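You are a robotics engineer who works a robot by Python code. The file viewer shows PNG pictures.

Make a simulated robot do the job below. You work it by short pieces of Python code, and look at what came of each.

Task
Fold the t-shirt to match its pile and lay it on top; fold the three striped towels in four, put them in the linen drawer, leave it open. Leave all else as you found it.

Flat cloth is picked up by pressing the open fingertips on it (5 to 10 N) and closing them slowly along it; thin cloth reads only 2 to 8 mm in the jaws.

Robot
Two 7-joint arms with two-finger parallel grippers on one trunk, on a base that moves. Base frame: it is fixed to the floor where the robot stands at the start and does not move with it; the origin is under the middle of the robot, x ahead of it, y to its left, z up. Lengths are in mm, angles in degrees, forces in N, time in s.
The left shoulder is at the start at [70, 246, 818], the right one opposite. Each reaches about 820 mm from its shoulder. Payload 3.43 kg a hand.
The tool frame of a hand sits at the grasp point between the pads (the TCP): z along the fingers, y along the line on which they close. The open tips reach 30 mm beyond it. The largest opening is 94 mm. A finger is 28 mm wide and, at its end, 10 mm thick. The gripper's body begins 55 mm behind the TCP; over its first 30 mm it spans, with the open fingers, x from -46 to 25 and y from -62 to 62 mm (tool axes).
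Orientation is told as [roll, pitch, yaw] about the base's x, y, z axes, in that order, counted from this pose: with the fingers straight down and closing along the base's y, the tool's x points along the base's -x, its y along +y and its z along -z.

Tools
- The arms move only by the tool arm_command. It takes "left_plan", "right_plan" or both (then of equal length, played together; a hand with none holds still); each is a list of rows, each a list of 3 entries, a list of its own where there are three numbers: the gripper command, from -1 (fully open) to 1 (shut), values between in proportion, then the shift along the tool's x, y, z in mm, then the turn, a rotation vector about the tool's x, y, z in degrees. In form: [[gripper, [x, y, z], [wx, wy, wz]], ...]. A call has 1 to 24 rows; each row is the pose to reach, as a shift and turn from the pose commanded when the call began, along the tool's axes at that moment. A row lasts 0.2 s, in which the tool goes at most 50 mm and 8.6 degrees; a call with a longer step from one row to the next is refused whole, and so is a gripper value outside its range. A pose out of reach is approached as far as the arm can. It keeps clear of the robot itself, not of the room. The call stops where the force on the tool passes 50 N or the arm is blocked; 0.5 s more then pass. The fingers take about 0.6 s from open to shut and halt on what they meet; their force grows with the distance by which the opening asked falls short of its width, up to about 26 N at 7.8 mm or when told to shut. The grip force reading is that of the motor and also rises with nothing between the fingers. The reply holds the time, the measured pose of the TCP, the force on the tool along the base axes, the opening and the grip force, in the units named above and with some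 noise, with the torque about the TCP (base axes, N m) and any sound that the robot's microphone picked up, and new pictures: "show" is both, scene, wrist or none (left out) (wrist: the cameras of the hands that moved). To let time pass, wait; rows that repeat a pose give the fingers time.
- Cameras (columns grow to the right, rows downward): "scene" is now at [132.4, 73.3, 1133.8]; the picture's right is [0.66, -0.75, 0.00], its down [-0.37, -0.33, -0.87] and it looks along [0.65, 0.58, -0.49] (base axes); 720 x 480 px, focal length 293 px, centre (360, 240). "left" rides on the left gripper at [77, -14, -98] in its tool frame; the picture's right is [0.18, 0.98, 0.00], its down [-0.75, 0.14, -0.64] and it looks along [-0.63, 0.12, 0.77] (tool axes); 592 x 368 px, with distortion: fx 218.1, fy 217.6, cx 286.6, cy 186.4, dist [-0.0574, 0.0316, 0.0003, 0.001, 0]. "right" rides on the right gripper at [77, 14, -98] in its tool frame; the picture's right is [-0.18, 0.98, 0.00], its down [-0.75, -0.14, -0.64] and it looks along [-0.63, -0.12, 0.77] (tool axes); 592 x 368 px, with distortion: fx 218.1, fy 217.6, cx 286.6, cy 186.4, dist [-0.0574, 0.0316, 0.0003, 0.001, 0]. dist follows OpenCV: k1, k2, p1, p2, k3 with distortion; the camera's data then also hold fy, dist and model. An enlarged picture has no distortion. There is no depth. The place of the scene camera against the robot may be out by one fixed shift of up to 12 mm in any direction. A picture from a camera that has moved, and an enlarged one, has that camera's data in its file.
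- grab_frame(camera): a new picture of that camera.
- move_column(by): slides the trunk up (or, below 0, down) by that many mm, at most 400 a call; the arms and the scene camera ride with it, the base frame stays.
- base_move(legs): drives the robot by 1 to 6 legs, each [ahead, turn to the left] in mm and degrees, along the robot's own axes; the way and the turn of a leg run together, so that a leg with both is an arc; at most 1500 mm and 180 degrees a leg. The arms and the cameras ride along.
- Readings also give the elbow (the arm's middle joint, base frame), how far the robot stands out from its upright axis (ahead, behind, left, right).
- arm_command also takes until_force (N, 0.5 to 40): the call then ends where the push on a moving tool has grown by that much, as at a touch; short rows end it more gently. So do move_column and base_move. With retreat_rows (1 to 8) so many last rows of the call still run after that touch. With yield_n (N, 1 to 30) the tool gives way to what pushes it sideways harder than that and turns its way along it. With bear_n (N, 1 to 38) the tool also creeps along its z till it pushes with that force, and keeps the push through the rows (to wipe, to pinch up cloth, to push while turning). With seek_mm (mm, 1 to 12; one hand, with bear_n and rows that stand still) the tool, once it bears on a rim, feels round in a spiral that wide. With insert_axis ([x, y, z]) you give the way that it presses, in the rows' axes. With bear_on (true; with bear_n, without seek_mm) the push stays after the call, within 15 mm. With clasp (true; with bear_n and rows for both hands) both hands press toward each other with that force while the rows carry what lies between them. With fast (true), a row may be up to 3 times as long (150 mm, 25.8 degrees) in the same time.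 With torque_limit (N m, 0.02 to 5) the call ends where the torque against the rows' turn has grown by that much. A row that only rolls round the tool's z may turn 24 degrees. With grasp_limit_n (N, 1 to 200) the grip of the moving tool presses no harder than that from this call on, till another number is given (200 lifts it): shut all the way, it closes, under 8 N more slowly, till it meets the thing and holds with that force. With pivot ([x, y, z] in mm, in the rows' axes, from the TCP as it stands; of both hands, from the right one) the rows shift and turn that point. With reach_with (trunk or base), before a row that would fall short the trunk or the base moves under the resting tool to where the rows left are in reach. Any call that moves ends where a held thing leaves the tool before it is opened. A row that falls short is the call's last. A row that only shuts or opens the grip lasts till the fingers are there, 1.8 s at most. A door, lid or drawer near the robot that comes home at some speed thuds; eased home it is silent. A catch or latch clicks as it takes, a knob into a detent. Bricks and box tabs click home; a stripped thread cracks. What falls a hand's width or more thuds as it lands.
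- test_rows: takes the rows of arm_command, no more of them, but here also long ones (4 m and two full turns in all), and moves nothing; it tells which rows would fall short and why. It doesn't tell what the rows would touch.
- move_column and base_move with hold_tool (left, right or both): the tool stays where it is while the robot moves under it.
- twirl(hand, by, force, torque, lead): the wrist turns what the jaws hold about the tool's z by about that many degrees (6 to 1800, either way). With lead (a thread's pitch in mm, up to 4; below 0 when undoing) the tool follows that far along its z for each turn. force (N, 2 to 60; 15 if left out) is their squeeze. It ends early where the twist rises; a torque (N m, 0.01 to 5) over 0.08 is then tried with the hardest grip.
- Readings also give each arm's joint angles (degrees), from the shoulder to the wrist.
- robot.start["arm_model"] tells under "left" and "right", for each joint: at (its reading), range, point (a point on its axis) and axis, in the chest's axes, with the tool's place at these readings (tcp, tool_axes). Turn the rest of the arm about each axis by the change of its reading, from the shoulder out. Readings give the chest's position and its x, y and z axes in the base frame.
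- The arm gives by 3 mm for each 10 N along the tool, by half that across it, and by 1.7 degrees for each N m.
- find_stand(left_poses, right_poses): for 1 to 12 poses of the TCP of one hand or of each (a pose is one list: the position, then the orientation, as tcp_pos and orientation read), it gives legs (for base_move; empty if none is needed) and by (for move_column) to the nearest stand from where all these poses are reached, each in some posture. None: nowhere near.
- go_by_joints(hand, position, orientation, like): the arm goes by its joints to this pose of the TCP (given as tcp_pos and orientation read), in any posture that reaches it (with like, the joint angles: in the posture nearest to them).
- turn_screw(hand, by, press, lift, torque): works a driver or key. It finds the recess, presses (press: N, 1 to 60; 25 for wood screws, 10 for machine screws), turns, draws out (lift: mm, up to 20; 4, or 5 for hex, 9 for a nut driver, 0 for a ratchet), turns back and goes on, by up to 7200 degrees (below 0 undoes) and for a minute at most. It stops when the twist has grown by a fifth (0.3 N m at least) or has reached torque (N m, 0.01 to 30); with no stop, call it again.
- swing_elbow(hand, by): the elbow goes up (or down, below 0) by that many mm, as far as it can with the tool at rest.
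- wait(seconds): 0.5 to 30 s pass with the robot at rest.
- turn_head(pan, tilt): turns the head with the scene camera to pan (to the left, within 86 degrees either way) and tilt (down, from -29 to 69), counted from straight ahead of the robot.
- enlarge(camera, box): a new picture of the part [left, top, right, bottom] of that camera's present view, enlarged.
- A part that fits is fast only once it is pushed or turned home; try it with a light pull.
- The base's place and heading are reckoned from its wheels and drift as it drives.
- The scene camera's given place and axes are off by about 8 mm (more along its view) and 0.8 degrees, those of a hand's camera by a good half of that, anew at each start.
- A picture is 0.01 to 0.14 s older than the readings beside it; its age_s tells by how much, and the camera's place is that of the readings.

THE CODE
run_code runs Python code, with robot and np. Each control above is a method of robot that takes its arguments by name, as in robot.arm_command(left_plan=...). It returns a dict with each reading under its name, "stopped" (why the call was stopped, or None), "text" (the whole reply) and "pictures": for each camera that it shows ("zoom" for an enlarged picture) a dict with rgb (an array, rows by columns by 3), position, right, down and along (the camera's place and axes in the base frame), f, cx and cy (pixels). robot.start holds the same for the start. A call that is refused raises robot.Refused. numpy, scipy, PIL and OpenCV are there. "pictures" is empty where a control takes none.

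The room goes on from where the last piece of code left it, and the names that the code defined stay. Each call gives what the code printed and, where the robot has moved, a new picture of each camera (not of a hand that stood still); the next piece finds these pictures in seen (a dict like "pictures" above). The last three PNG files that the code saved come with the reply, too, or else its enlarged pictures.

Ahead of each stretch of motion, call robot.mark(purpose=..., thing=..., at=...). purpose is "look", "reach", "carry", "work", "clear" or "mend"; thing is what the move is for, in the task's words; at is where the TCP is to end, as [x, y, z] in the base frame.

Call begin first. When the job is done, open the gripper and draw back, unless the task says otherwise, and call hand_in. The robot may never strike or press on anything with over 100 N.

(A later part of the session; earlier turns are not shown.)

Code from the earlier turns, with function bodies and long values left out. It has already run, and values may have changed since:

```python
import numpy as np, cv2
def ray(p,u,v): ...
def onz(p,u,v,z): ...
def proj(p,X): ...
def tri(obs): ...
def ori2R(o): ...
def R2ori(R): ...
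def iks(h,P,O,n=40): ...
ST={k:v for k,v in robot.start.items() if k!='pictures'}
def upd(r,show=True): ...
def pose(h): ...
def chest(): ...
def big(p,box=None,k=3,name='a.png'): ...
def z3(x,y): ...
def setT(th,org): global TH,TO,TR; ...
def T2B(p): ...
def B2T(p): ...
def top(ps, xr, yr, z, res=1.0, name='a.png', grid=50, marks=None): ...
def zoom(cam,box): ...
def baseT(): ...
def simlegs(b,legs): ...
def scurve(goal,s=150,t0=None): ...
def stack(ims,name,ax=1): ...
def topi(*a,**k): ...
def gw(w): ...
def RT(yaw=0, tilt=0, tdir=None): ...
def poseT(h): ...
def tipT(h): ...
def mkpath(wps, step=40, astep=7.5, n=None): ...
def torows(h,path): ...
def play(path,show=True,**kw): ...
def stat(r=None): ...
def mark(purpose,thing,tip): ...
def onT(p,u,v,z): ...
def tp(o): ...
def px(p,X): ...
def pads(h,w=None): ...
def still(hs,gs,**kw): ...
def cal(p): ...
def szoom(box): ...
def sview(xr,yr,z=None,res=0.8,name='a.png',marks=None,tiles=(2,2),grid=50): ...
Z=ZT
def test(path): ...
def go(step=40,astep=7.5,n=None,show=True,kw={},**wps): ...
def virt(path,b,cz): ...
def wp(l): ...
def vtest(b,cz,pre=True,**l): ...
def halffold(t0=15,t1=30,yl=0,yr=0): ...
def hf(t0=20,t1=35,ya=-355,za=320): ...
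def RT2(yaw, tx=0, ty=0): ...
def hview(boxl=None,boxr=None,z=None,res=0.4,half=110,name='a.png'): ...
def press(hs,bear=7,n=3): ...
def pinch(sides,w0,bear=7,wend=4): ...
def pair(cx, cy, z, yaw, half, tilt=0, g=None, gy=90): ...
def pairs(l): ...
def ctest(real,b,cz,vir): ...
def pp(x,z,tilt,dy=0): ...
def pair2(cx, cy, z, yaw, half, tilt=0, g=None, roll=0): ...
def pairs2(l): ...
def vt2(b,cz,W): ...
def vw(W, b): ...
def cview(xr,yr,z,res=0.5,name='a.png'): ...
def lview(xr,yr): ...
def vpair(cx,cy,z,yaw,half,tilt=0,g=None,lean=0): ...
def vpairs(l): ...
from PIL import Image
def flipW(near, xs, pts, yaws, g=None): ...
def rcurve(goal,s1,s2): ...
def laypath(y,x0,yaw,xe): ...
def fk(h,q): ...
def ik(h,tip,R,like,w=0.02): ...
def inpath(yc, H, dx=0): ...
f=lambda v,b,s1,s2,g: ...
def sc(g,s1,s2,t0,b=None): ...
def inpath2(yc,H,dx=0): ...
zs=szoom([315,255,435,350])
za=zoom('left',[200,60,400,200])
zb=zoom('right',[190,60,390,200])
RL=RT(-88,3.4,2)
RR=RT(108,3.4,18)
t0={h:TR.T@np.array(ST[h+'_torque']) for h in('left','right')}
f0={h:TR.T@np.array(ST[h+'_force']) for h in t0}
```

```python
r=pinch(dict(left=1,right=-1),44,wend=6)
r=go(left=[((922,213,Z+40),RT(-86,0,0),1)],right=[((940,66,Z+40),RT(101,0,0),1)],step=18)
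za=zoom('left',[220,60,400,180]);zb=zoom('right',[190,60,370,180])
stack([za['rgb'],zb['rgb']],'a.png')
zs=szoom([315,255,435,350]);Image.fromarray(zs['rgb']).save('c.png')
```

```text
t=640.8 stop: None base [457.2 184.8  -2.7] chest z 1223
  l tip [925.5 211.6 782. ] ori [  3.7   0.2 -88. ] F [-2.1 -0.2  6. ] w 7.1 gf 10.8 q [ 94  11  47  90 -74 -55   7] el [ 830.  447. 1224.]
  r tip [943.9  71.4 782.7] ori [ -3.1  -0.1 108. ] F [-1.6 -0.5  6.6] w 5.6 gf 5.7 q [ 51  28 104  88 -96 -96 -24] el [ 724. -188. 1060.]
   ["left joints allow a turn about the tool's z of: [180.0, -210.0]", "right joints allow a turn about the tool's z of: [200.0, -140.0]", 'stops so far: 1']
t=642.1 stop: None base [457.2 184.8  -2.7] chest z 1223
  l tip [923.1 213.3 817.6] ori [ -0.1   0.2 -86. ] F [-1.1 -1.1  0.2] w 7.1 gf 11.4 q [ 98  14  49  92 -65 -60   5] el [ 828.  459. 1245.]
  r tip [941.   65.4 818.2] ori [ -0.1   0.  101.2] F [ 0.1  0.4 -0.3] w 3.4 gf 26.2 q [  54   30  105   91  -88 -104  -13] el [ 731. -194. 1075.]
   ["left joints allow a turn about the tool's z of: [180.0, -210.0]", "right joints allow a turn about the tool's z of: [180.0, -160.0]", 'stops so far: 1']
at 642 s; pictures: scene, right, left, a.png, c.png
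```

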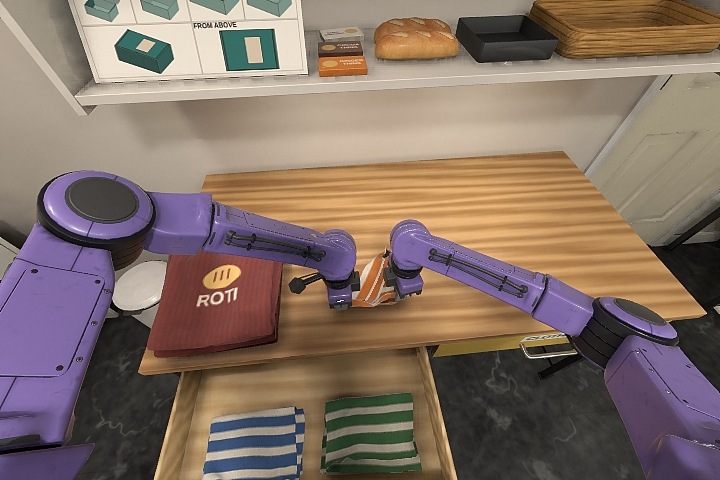

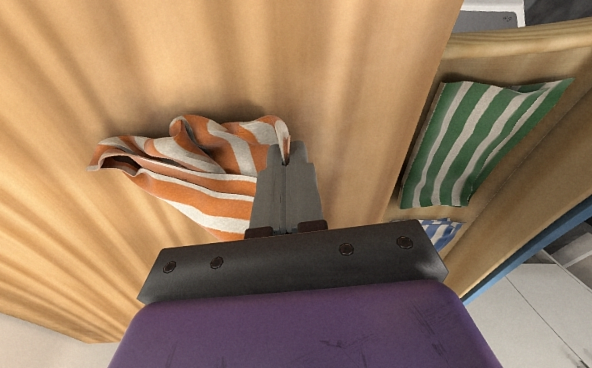

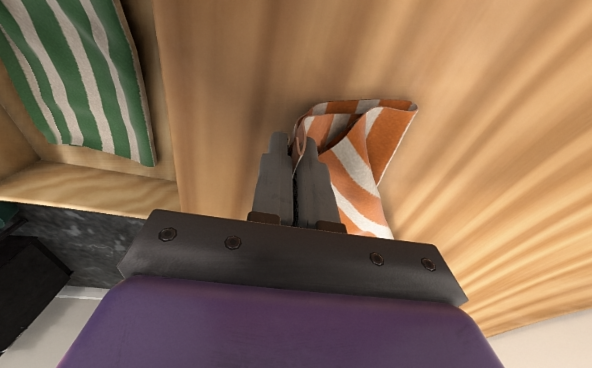

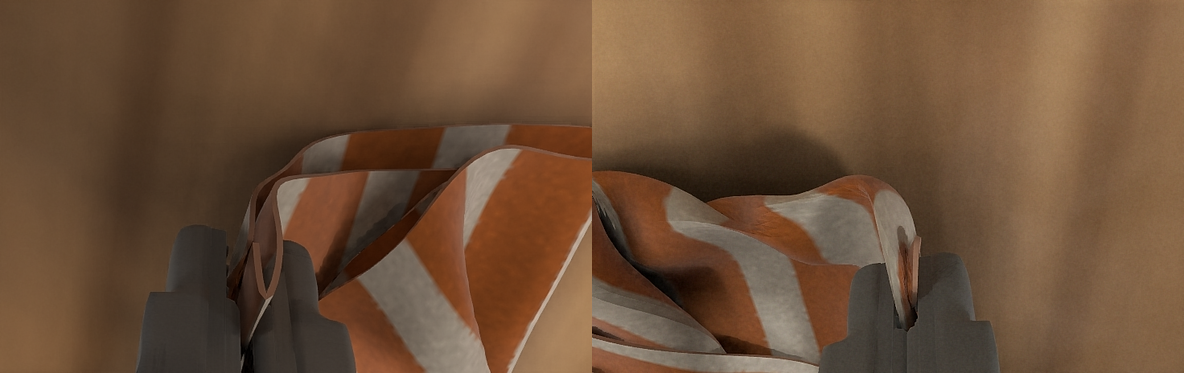

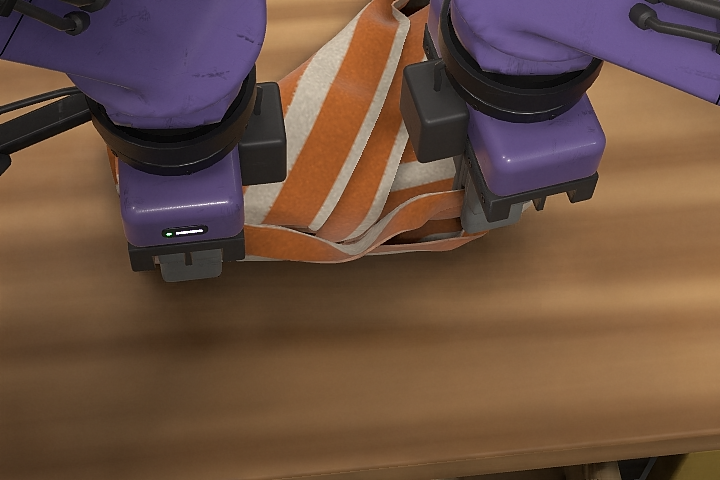

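```python
mark('mend','orange striped towel: hang it and lay it flat again',[795,225,Z+300])
r=go(**pairs2([(930,140,Z+150,4,75,0),(880,140,Z+275,0,75,0),(795,140,Z+300,0,76,0)]),step=30,show=False)
r=go(**pairs2([(795,140,Z+300,0,90,0)]),step=5,kw=dict(until_force=3))
zs=szoom([270,230,470,400]);Image.fromarray(zs['rgb']).save('a.png')
za=zoom('left',[220,30,380,170]);zb=zoom('right',[200,30,360,170])
stack([za['rgb'],zb['rgb']],'b.png')
```

```text
t=647.6 stop: stopped in row 4 (left hand): the force on the tool changed by as much as was asked; the commanded pose now lies on the row's line, as far along as the tool got base [457.2 184.8  -2.7] chest z 1223
  l tip [ 794.7  224.2 1080.9] ori [ -0.1  -0.3 -90. ] F [-0.6 -2.1 -0.4] w 7.1 gf 11.6 q [137  30  64 127 -33 -81  17] el [ 736.  539. 1406.]
  r tip [ 795.8   57.7 1080.8] ori [ 0.  -0.2 89.8] F [0.  1.6 0.4] w 3.4 gf 26.1 q [  92   46  103  131  -36 -124   36] el [ 727. -266. 1238.]
   ["left joints allow a turn about the tool's z of: [250.0, -190.0]", "right joints allow a turn about the tool's z of: [200.0, -240.0]", 'stops so far: 1', "stopped in row 4 (left hand): the force on the tool changed by as much as was asked; the commanded pose now lies on the row's line, as far along as the tool got"]
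at 648 s; pictures: scene, right, left, a.png, b.png
```

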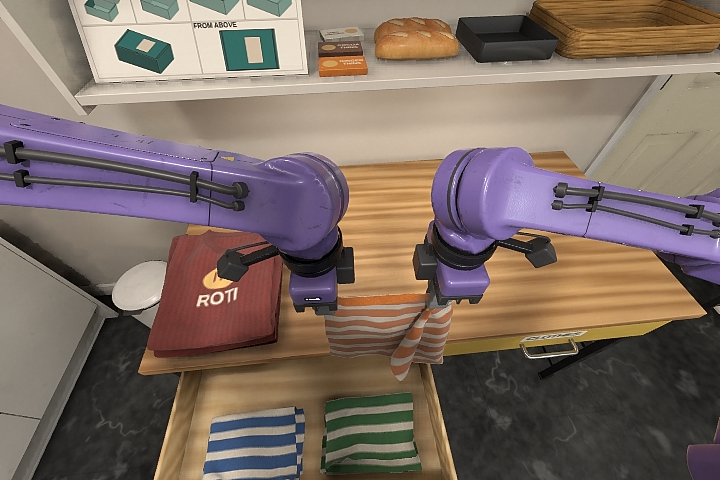

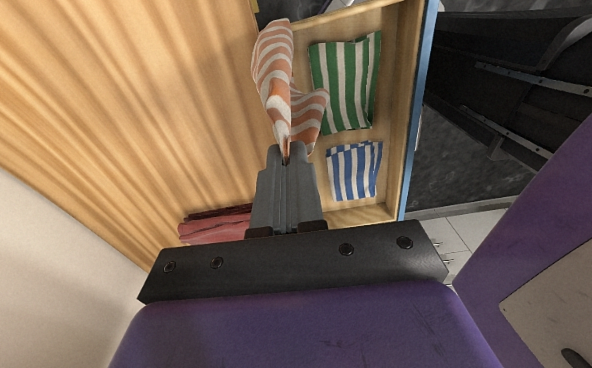

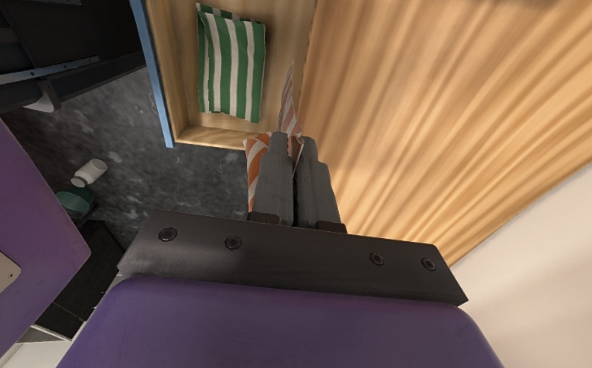

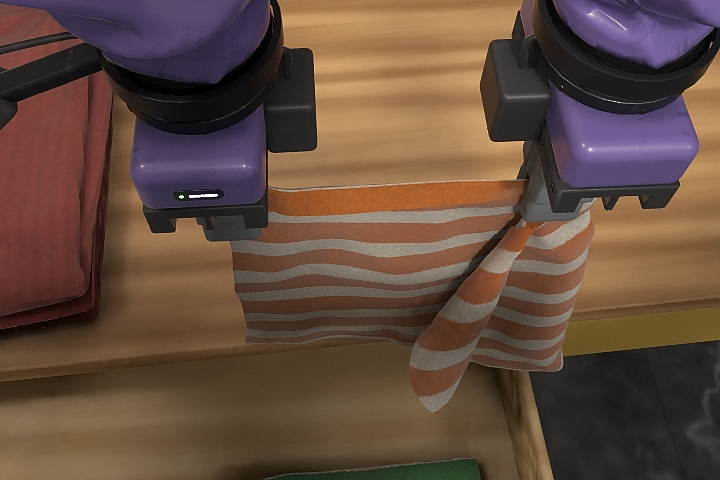

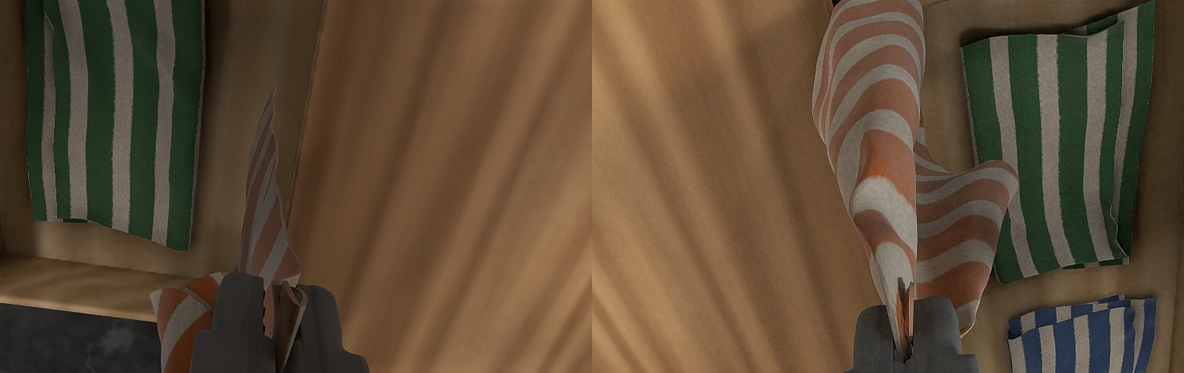

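```python
H=82
mark('mend','orange striped towel: lay it down to take a short edge',[1062,212,Z+20])
r=go(**pairs2([(792,135,Z+245,0,H,0),(880,132,Z+225,0,H,0),(980,130,Z+165,0,H,0),(1060,130,Z+88,0,H,-4)]),step=26)
zs=szoom([300,225,460,365]);Image.fromarray(zs['rgb']).save('a.png')
```

```text
t=652.7 stop: None base [457.2 184.8  -2.7] chest z 1223
  l tip [1061.7  213.5  869.9] ori [ -3.7   0.5 -90.1] F [-0.2 -1.5 -0.3] w 7.1 gf 11.3 q [ 91   3  58  49 -41 -83 -24] el [ 830.  405. 1211.]
  r tip [1058.8   47.4  869.3] ori [ 4.1  0.2 90.2] F [ 0.1  1.3 -0.5] w 3.4 gf 26.2 q [  68   13  106   53  -76 -108  -21] el [ 785. -118. 1125.]
   ["left joints allow a turn about the tool's z of: [150.0, -220.0]", "right joints allow a turn about the tool's z of: [200.0, -150.0]", 'stops so far: 1']
at 653 s; pictures: scene, right, left, a.png
```

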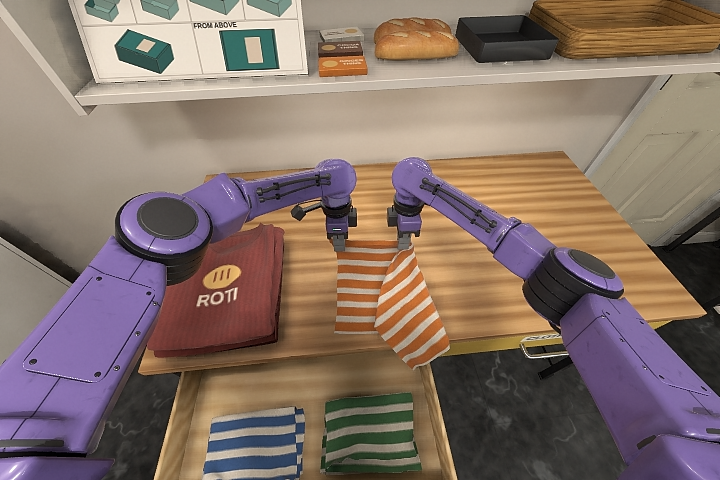

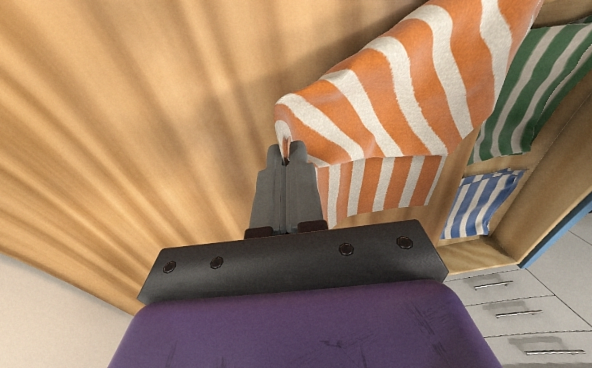

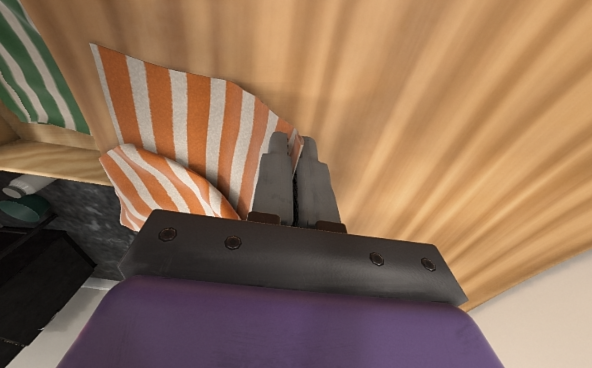

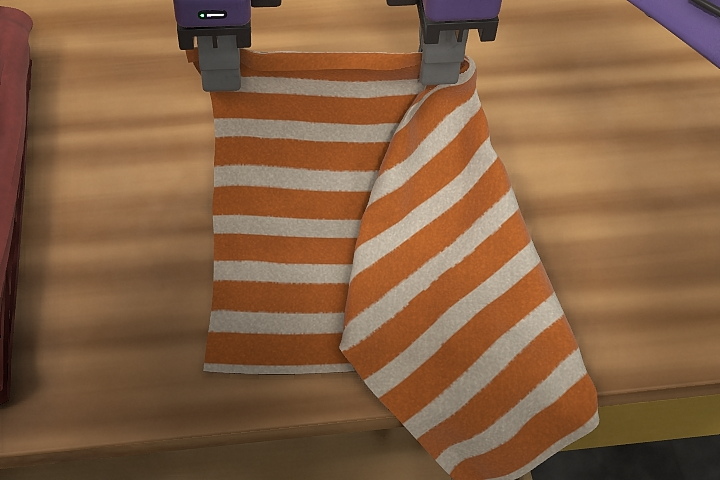

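```python
r=go(**pairs2([(1074,130,Z+45,0,H,-9),(1080,130,Z+18,0,H,-12)]),step=20,show=False)
still(['left','right'],[gw(26)])
r=go(**pairs2([(1096,130,Z+20,0,H,-8),(1114,130,Z+34,0,H,-2),(1095,135,Z+85,-5,H,0)]),step=20)
_=cview((820,1180),(-60,320),Z+3,0.45,'a.png')
za=zoom('left',[60,20,400,200]);Image.fromarray(za['rgb']).save('b.png')
```

```text
4 rows: left hand would fall short: row 3, 4 (row 3: the arm is stretched; short by 17.0 mm and 2.0 degrees; the last pose is in reach with the trunk moved by -150.0 mm; with reach_with the robot looks for a place from which the rows are in reach)
right hand would fall short: row 3, 4 (row 3: the arm is stretched; short by 12.0 mm and 1.0 degrees; the last pose is in reach with the trunk moved by -150.0 mm; with reach_with the robot looks for a place from which the rows are in reach)
Traceback (most recent call last):
  File "code219", line 2, in <module>
    r=go(**pairs2([(1074,130,Z+45,0,H,-9),(1080,130,Z+18,0,H,-12)]),step=20,show=False)
  File "code30", line 8, in go
    assert test(pa),'not in reach'
           ~~~~^^^^
AssertionError: not in reach
at 653 s; pictures: scene
```

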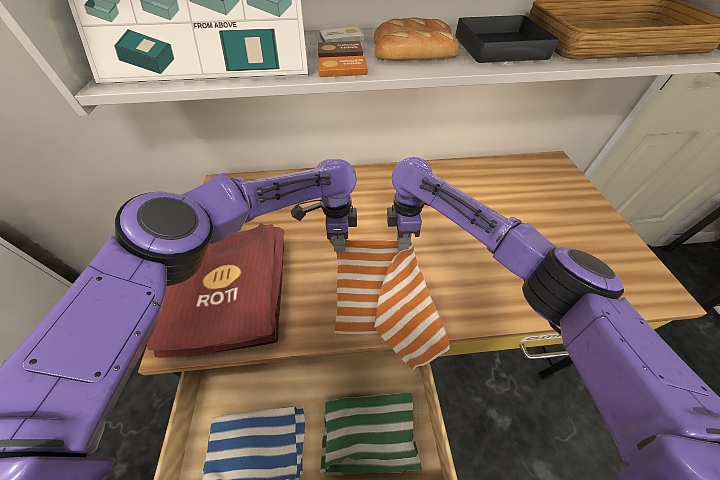

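```python
r=upd(robot.move_column(by=-68),False);stat(r)
Wr=pairs2([(1078,130,Z+19,0,H,-5,gw(26)),(1100,130,Z+30,0,H,0,gw(26)),(1090,133,Z+85,-5,H,2,gw(26))])
assert test(mkpath(Wr,20))
still(['left','right'],[gw(26)])
r=go(**Wr,step=18)
_=cview((820,1180),(-60,320),Z+3,0.45,'a.png')
za=zoom('left',[60,20,400,200]);Image.fromarray(za['rgb']).save('b.png')
```

```text
t=654.1 stop: None base [457.2 184.8  -2.7] chest z 1154
  l tip [1062.   213.   802.4] ori [ -3.7   0.5 -90.1] F [-0.7 -1.8  0.6] w 7.1 gf 11.3 q [ 90   4  59  49 -42 -84 -23] el [ 830.  406. 1140.]
  r tip [1059.2   47.5  801.9] ori [ 4.   0.2 90.1] F [0.7 1.4 0.6] w 3.4 gf 25.9 q [  68   13  107   53  -77 -109  -21] el [ 785. -117. 1055.]
   ['stops so far: 1']
t=657.6 stop: None base [457.2 184.8  -2.7] chest z 1156
  l tip [1096.8  214.6  865.6] ori [  1.9  -0.1 -94.9] F [-1.1  0.5 -0.6] w 26.0 gf 0.1 q [ 96   5  60  49 -42 -84 -29] el [ 829.  410. 1173.]
  r tip [1082.5   51.1  866.2] ori [-2.1  0.3 85.2] F [-0.3 -0.2  0. ] w 26.4 gf 0.1 q [  73   15  108   58  -76 -111  -12] el [ 790. -127. 1082.]
   ["left joints allow a turn about the tool's z of: [150.0, -220.0]", "right joints allow a turn about the tool's z of: [190.0, -160.0]", 'stops so far: 1']
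at 658 s; pictures: scene, right, left, a.png, b.png
```

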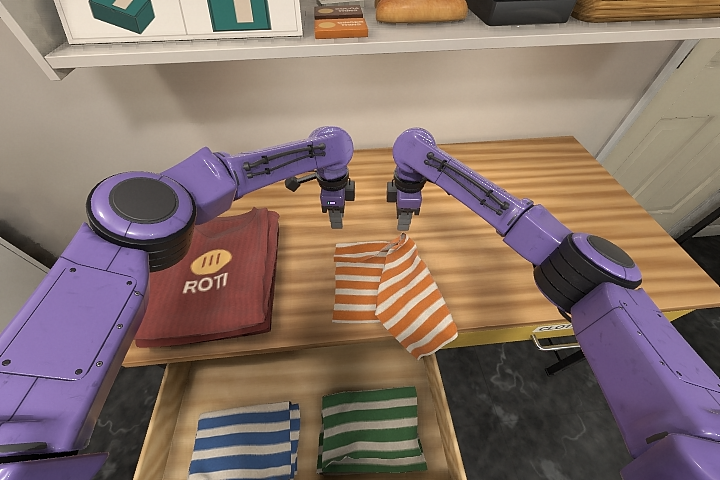

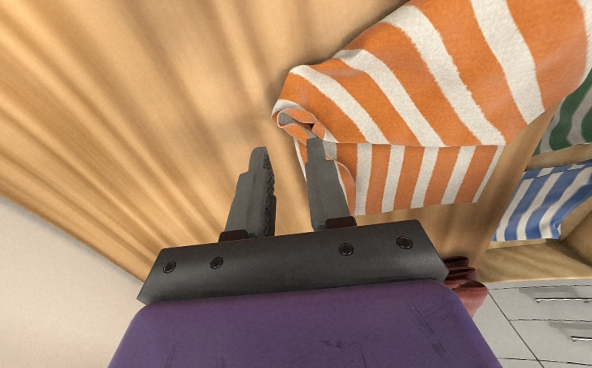

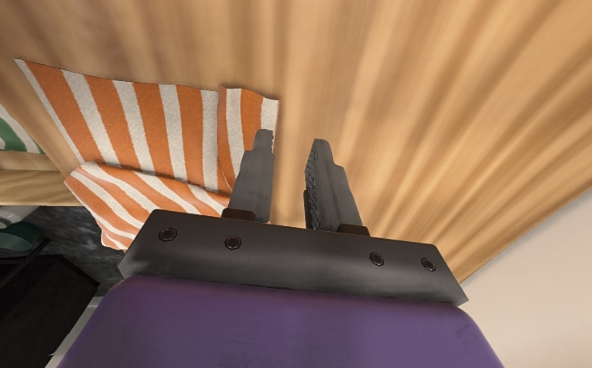

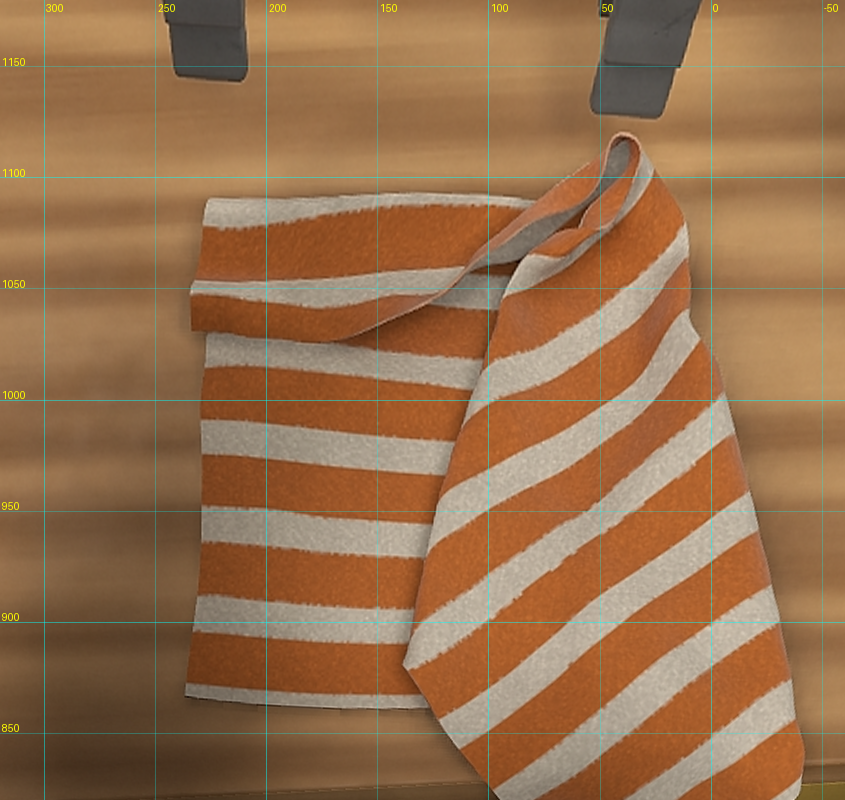

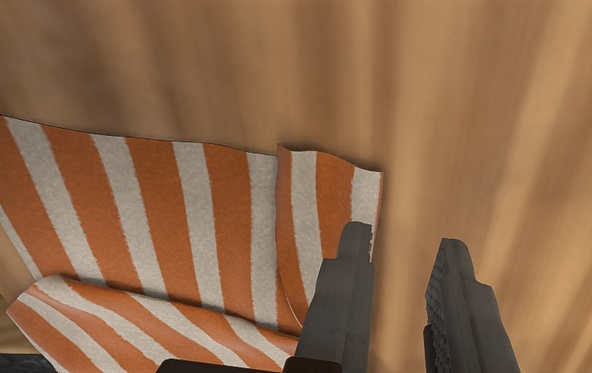

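```python
zc=zoom('left',[200,70,300,140]);Image.fromarray(zc['rgb']).save('a.png')
zs=szoom([328,232,388,272]);Image.fromarray(zs['rgb']).save('b.png')
zr=zoom('right',[290,140,380,225]);Image.fromarray(zr['rgb']).save('c.png')
```

```text
at 658 s; pictures: a.png, b.png, c.png
```

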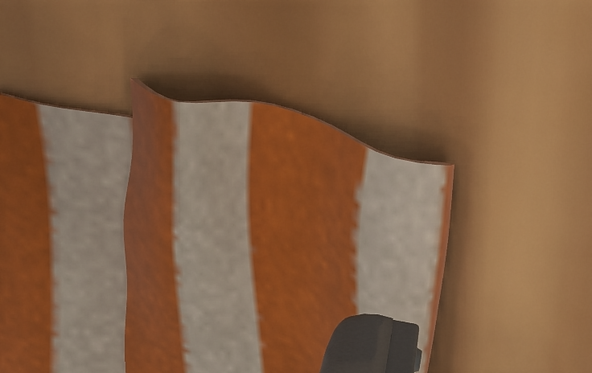

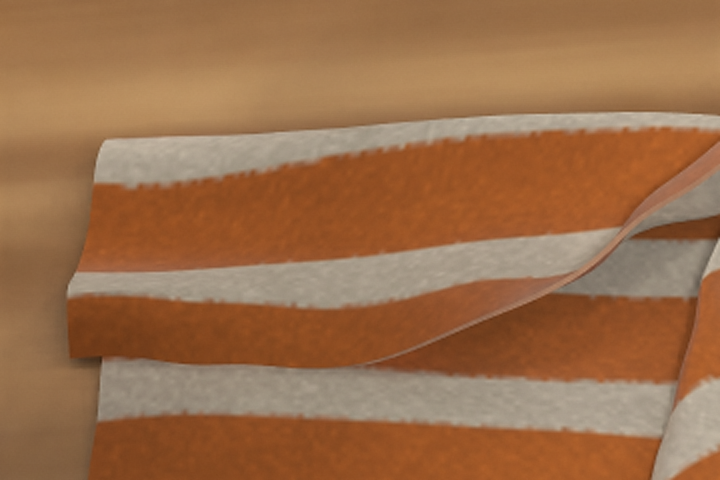

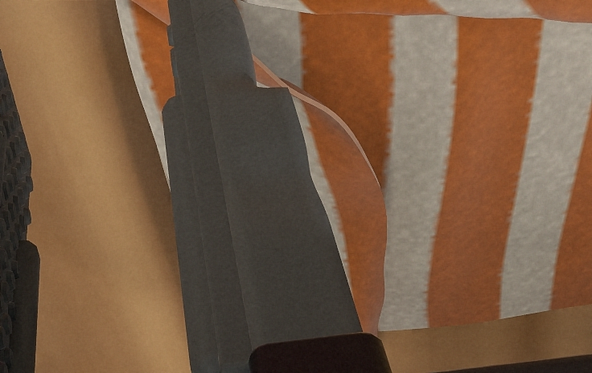

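```python
print('corner',tp([(zc,134,78),(zs,70,357)]))
print('orange/white',tp([(zc,176,101),(zs,68,296)]))
print('white/orange',tp([(zc,251,101),(zs,77,272)]))
print('or/wh2',tp([(zc,368,148),(zs,94,184)]))
print('fold',tp([(zc,453,165),(zs,104,141)]))
print('base',tp([(zc,38,104),(zs,98,421)]))
print('edge mid', tp([(zr,350,130),(zs,510,306)]), tp([(zr,385,215),(zs,360,366)]))
```

```text
corner (array([1035.5,  233.5,  778.9]), [0.9, 0.9])
orange/white (array([1044.5,  233.3,  789.2]), [0.8, 0.8])
white/orange (array([1056.2,  232.1,  781.7]), [0.7, 0.7])
or/wh2 (array([1076.9,  227.7,  786.6]), [1.0, 1.0])
fold (array([1092. ,  225.4,  783.1]), [1.4, 1.4])
base (array([1018.3,  227.5,  779.1]), [0.7, 0.7])
edge mid (array([1036.4,  136.4,  787. ]), [1.9, 1.9]) (array([1027.6,  171.1,  782.2]), [0.2, 0.2])
at 658 s; pictures: none, as the robot has not moved
```

```python
mark('mend','orange striped towel: near corner of the short edge',[888,220,Z])
r=upd(robot.base_move(legs=[[0,-13]]),False);stat(r)
RR=RT(-3,1.5,-93)
W=dict(left=[((1075,150,Z+85),RT(-140,0,0),gw(28)),((1045,195,Z+65),RT(-174,0,0),gw(28)),((1040,200,Z+35),RT(-180,0,0),gw(28))],
       right=[((940,40,Z+90),RT(40,0,0),gw(38)),((890,185,Z+70),RT(4,1,-90),gw(38)),((888,220,Z+28),RR,gw(38))])
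r=go(**W,step=32)
hview(z=Z+3,half=80,res=0.3)
```

```text
t=659.0 stop: None base [456.9 183.  -15.9] chest z 1155
  l tip [1087.7   69.8  865.7] ori [   1.9   -0.2 -107.9] F [-0.3 -0.8 -0.5] w 26.0 gf 0.2 q [ 96   4  60  49 -41 -84 -29] el [ 871.  320. 1173.]
  r tip [1036.7  -86.   865.9] ori [-2.1  0.3 72.2] F [-0.6 -0.1  0.7] w 26.4 gf 0.0 q [  73   15  108   58  -76 -111  -12] el [ 712. -194. 1082.]
   ['stops so far: 1']
t=662.2 stop: None base [456.8 183.  -15.9] chest z 1154
  l tip [1039.7  199.9  816.8] ori [  0.1   0.1 179.9] F [-0.7 -0.5  0.5] w 29.1 gf 0.1 q [ 94  34  65  84 -61 -80 -93] el [ 876.  466. 1161.]
  r tip [887.8 219.3 809.8] ori [-1.4 -0.1 -3.1] F [0.4 0.1 0.3] w 37.2 gf 0.2 q [  74   -9   85   73  -73 -102  103] el [ 738.  -72. 1076.]
   ["left joints allow a turn about the tool's z of: [80.0, -330.0]", "right joints allow a turn about the tool's z of: [70.0, -270.0]", 'stops so far: 1']
at 662 s; pictures: scene, right, left, a.png
```

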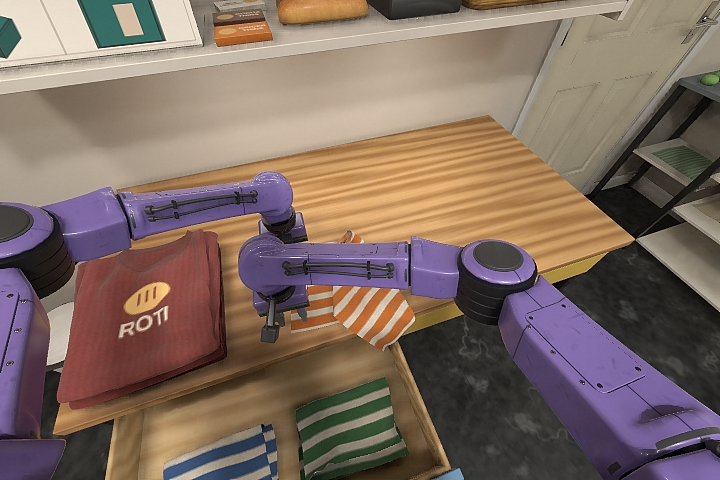

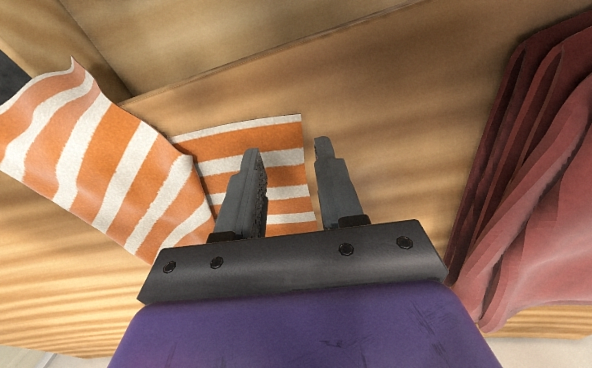

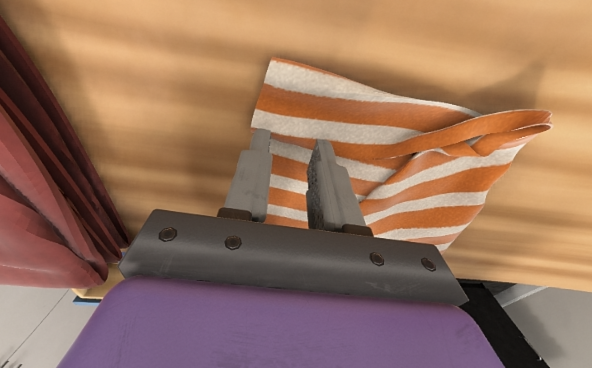

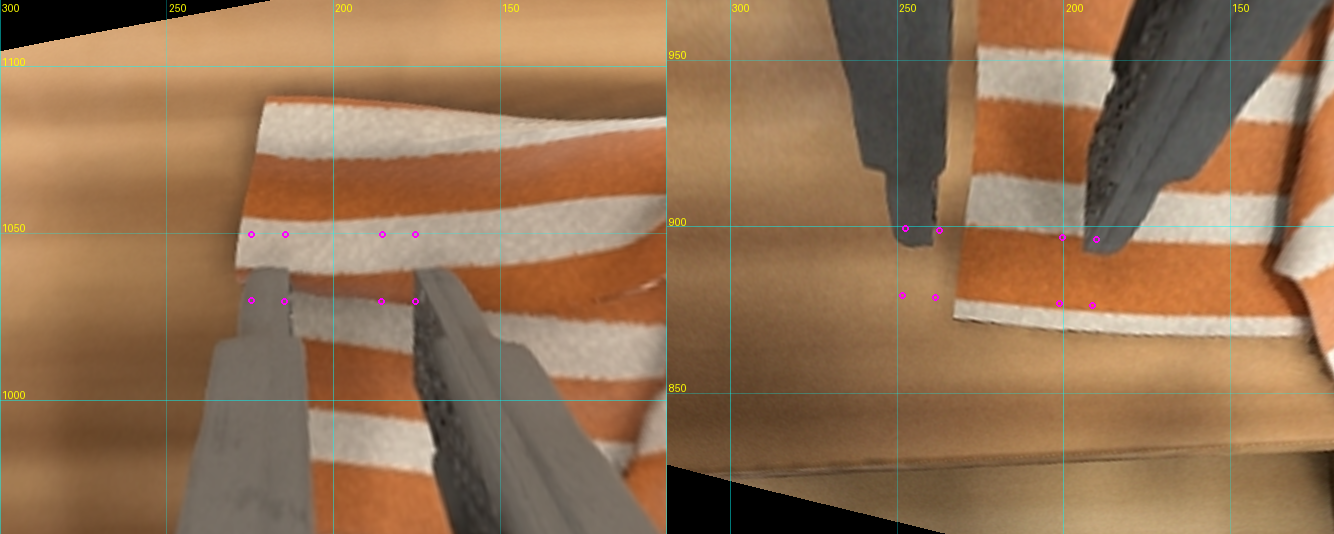

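```python
RR=RT(-5,1.5,-95)
r=go(left=[((1043,197,Z+22),RT(-180,0,0),gw(28)),((1043,197,Z+9),RT(-180,0,0),gw(28))],right=[((895,217.5,Z+18),RR,gw(38)),((895,217.5,Z+4),RR,gw(38))],step=14,show=False)
press(['right']);r=pinch(dict(right=-1),38,wend=4)
mark('mend','orange striped towel: stroke the flap out',[1150,194,Z+3])
press(['left'],bear=2.5)
pa=mkpath(dict(left=[(tipT('left')+[60,-2,0],RT(-180,0,0),gw(28))]),10)
assert test(pa)
r=play(pa,True,bear_n=2.5)
za=zoom('left',[180,20,440,210]);Image.fromarray(za['rgb']).save('a.png')
```

```text
t=666.0 stop: None base [456.8 183.  -15.9] chest z 1156
  l tip [1042.6  197.2  789.6] ori [  0.1   0.1 180. ] F [-0.4 -0.7  1. ] w 29.1 gf 0.1 q [ 91  32  64  80 -63 -76 -95] el [ 879.  455. 1148.]
  r tip [893.  202.5 781.3] ori [-1.6  0.2 -4.7] F [-0.5  2.   6. ] w 3.7 gf 5.3 q [ 72  -8  83  72 -76 -99 101] el [ 734.  -79. 1064.]
   ["right joints allow a turn about the tool's z of: [70.0, -270.0]", 'stops so far: 1']
t=670.4 stop: None base [456.8 183.  -15.9] chest z 1156
  l tip [1101.7  195.4  782.6] ori [   0.    -0.4 -179.9] F [-1.9  0.   2. ] w 27.9 gf 0.0 q [  87   23   66   59  -56  -80 -108] el [ 882.  414. 1128.]
  r tip [893.  201.8 781.3] ori [-1.6  0.2 -4.7] F [0.3 2.1 6.8] w 3.7 gf 5.7 q [ 72  -8  83  72 -76 -98 101] el [ 735.  -81. 1065.]
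   ["left joints allow a turn about the tool's z of: [70.0, -320.0]", 'stops so far: 1']
at 670 s; pictures: scene, right, left, a.png
```

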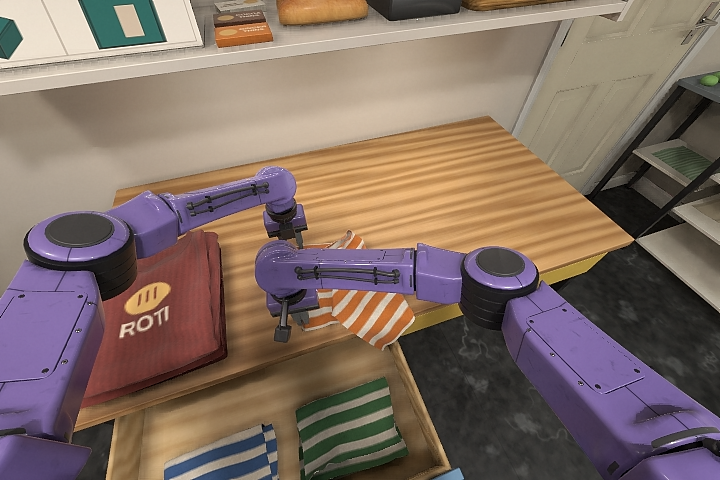

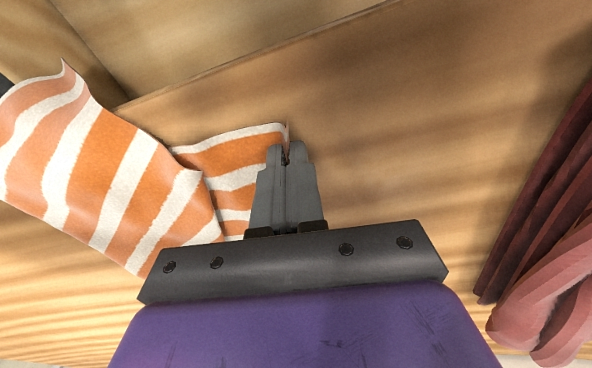

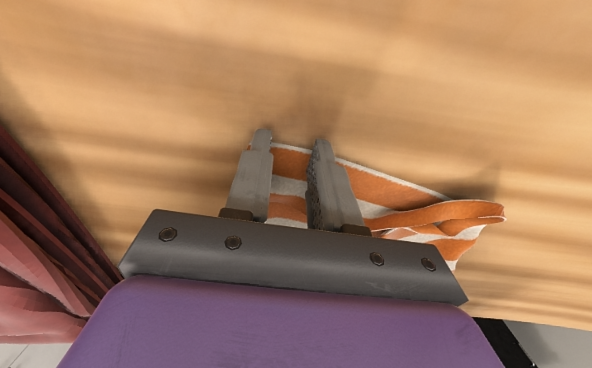

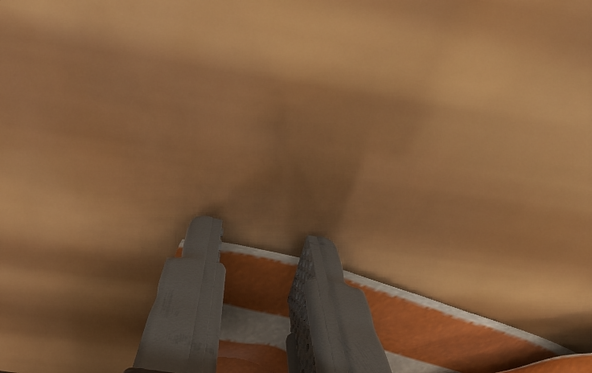

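```python
mark('mend','orange striped towel: edge of the flap',[1060,200,Z+3])
r=go(left=[((1098,196,Z+35),RT(-165,0,0),gw(34)),((1075,200,Z+45),RT(-115,1,0),gw(42)),((1060,202,Z+28),RT(-92,2.5,0),gw(42))],step=25)
za=zoom('left',[200,50,400,200]);Image.fromarray(za['rgb']).save('b.png')
stack([topi([za],(990,1130),(140,270),Z+5,0.2,marks=pads('left'))],'a.png')
```

```text
t=673.5 stop: None base [456.8 183.  -15.9] chest z 1155
  l tip [1060.6  201.7  807.4] ori [  2.6   0.3 -92.2] F [-0.7 -0.7  0.5] w 40.9 gf 0.0 q [103  26  48  80 -54 -66 -14] el [ 878.  434. 1197.]
  r tip [893.  201.8 781.2] ori [-1.6  0.2 -4.7] F [-0.5  2.2  6.9] w 3.7 gf 5.7 q [ 72  -8  83  72 -76 -99 101] el [ 735.  -81. 1064.]
   ["left joints allow a turn about the tool's z of: [170.0, -240.0]", 'stops so far: 1']
at 673 s; pictures: scene, left, b.png, a.png
```

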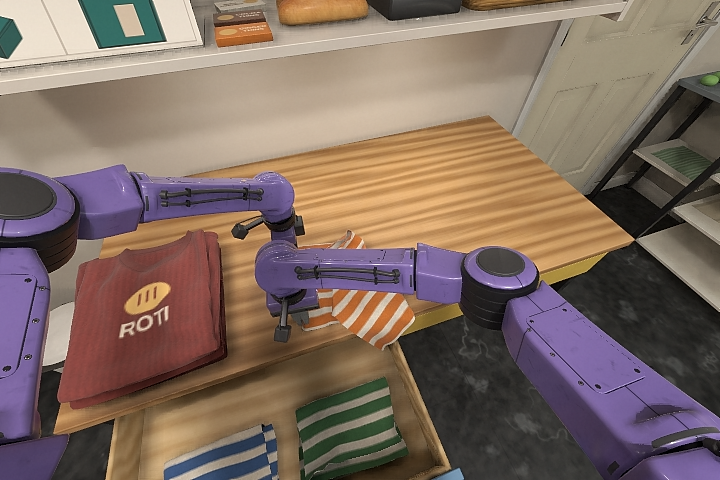

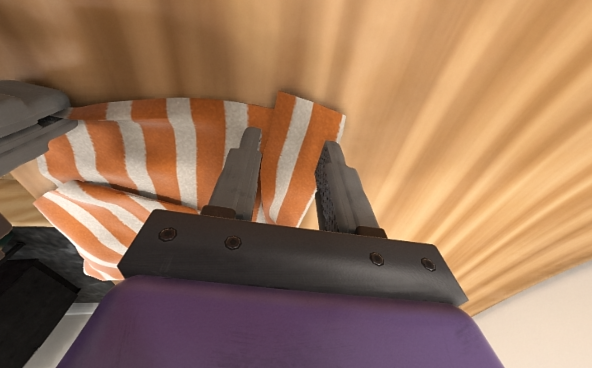

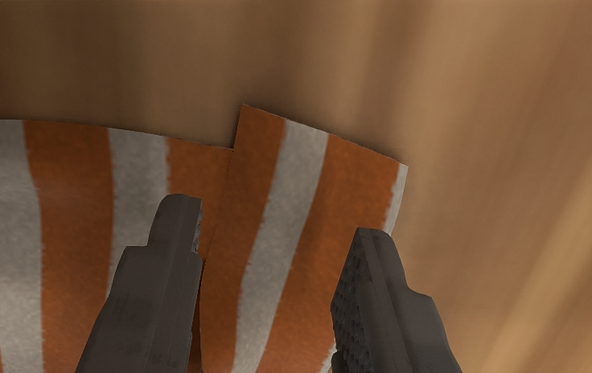

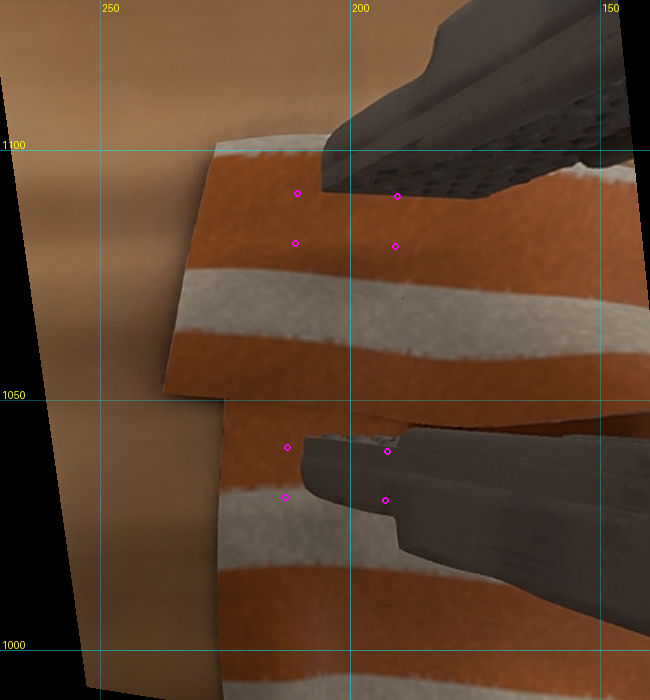

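```python
RL=RT(-92,2.8,-2)
r=go(left=[((1061.5,211,Z+16),RL,gw(38)),((1061.5,211,Z+6),RL,gw(38))],step=12,show=False)
press(['left'],bear=5);r=pinch(dict(left=1),38,bear=5,wend=4)
r=go(left=[((1086,211,Z+24),RT(-92,0,0),1)],step=14)
za=zoom('left',[180,50,400,200]);Image.fromarray(za['rgb']).save('b.png')
```

```text
t=677.8 stop: None base [456.8 183.  -15.9] chest z 1154
  l tip [1078.4  210.2  782. ] ori [  2.7   0.1 -91.7] F [-3.2 -1.   3.8] w 3.1 gf 6.6 q [ 98  25  49  73 -54 -65 -18] el [ 881.  428. 1174.]
  r tip [893.  201.7 781.3] ori [-1.6  0.1 -4.7] F [1.  2.  6.2] w 3.7 gf 5.2 q [ 72  -8  83  72 -76 -99 101] el [ 735.  -81. 1064.]
   ["left joints allow a turn about the tool's z of: [160.0, -250.0]", 'stops so far: 1']
t=678.6 stop: None base [456.8 183.  -15.9] chest z 1154
  l tip [1086.7  211.1  803.3] ori [  0.   -0.2 -92.1] F [-1.1  0.1  0.1] w 3.1 gf 6.5 q [ 99  25  50  70 -48 -71 -21] el [ 881.  427. 1178.]
  r tip [893.1 201.7 781.2] ori [-1.6  0.2 -4.7] F [-0.4  2.   7.1] w 3.7 gf 5.5 q [ 72  -8  83  72 -76 -99 101] el [ 735.  -81. 1064.]
   ["left joints allow a turn about the tool's z of: [160.0, -240.0]", 'stops so far: 1']
at 679 s; pictures: scene, left, b.png
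```

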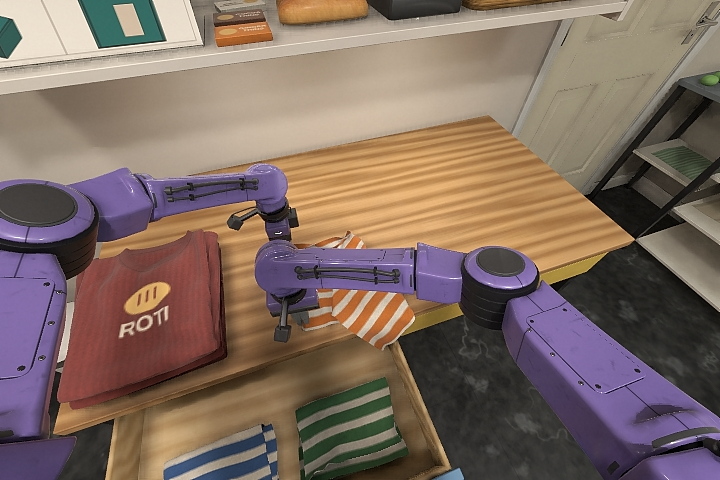

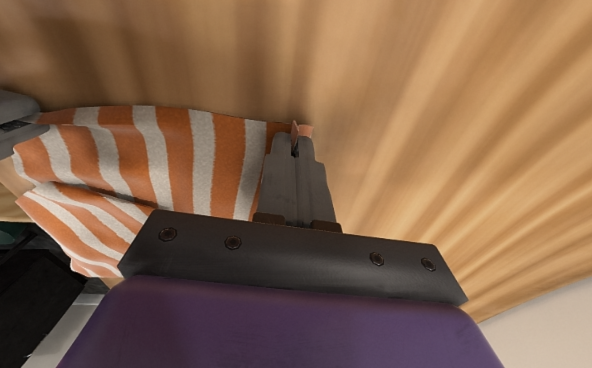

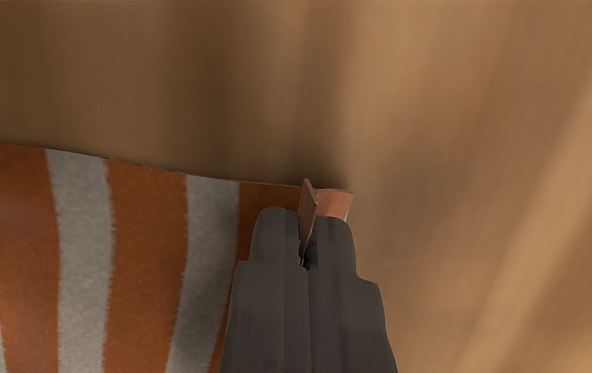

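```python
mark('mend','orange striped towel: far corner of the short edge',[1105,205,Z+3])
r=go(left=[((1094,210,Z+24),RT(-92,-5,0),1),((1100,208,Z+12),RT(-92,-10,0),1)],right=[((885,203,Z+6),RR,1),((872,204,Z+5),RR,1)],step=14,show=False)
still(['left'],[gw(24)])
r=go(left=[((1112,208,Z+11),RT(-92,-5,0),gw(24)),((1130,207,Z+12),RT(-92,0,0),gw(24)),((1125,206,Z+42),RT(-110,0,0),gw(30)),((1108,205,Z+42),RT(-160,1,-90),gw(38)),((1104,205,Z+28),RT(-180,1.5,-90),gw(38))],step=18)
za=zoom('left',[180,50,400,200]);Image.fromarray(za['rgb']).save('b.png')
stack([topi([za],(1030,1170),(140,270),Z+3,0.2,marks=pads('left'))],'a.png')
```

```text
t=683.8 stop: None base [456.8 183.  -15.9] chest z 1154
  l tip [1103.9  205.   808.7] ori [  1.5   0.  179.9] F [-0.5 -0.6  0.4] w 38.1 gf 0.0 q [  91   27   64   64  -54  -79 -108] el [ 882.  433. 1147.]
  r tip [872.4 202.7 783.3] ori [-1.6  0.2 -5.2] F [0.4 0.4 0.2] w 3.1 gf 4.1 q [ 73  -6  82  78 -75 -98 106] el [ 735.  -91. 1068.]
   ["left joints allow a turn about the tool's z of: [70.0, -330.0]", 'stops so far: 1']
at 684 s; pictures: scene, right, left, b.png, a.png
```

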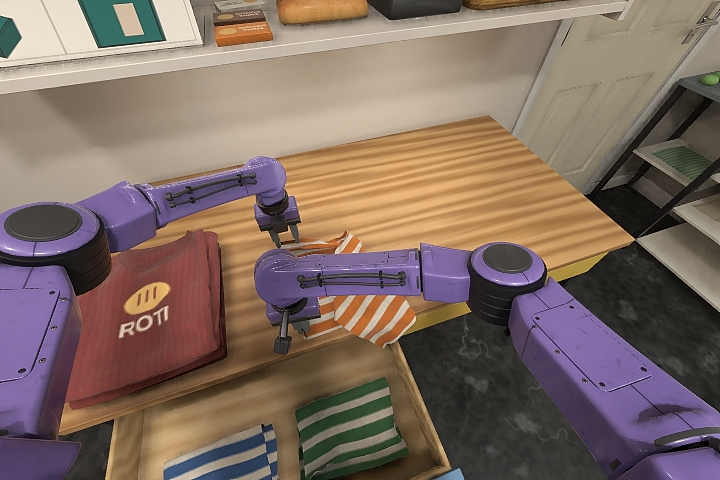

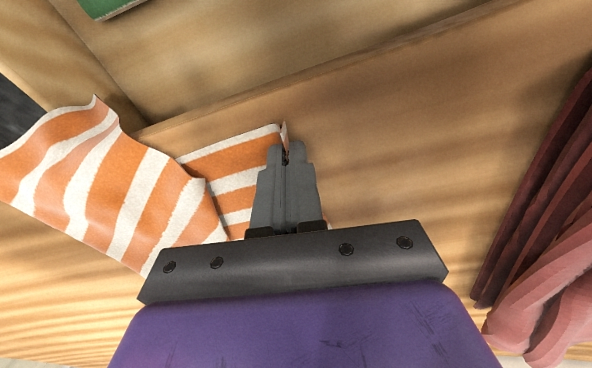

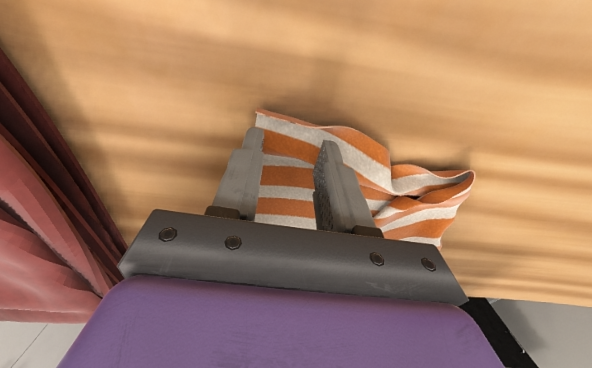

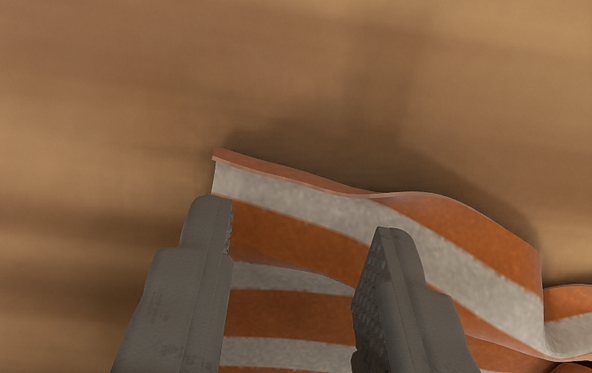

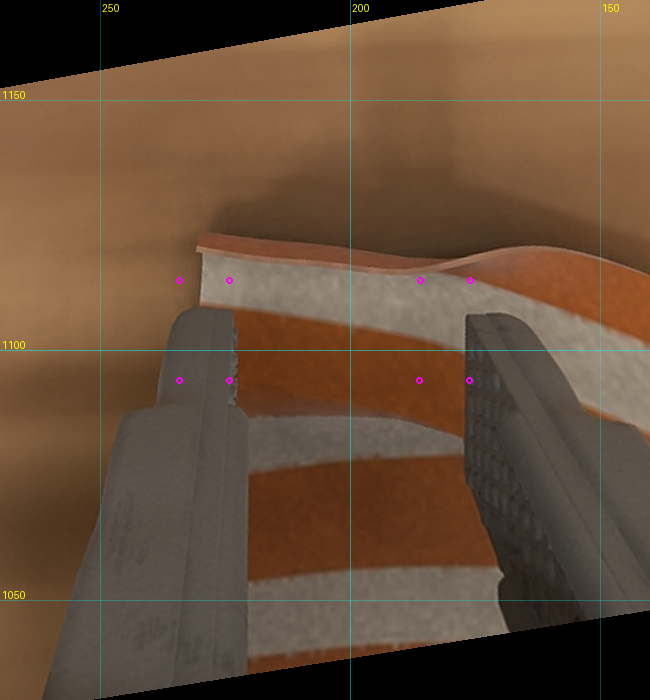

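```python
print(stat())
```

```text
t=683.8 stop: None base [456.8 183.  -15.9] chest z 1154
  l tip [1103.9  205.   808.7] ori [  1.5   0.  179.9] F [-0.5 -0.6  0.4] w 38.1 gf 0.0 q [  91   27   64   64  -54  -79 -108] el [ 882.  433. 1147.]
  r tip [872.4 202.7 783.3] ori [-1.6  0.2 -5.2] F [0.4 0.4 0.2] w 3.1 gf 4.1 q [ 73  -6  82  78 -75 -98 106] el [ 735.  -91. 1068.]
None
at 684 s; pictures: none, as the robot has not moved
```

```python
pl=robot.grab_frame(camera='left')['pictures']['left']
Image.fromarray(pl['rgb']).resize((1184,736),Image.LANCZOS).save('b.png')
hview(name='a.png')
s=sview((700,1250),(-150,400),name='c.png',marks=pads('left')+pads('right'))
```

```text
at 684 s; pictures: b.png, a.png, c.png
```

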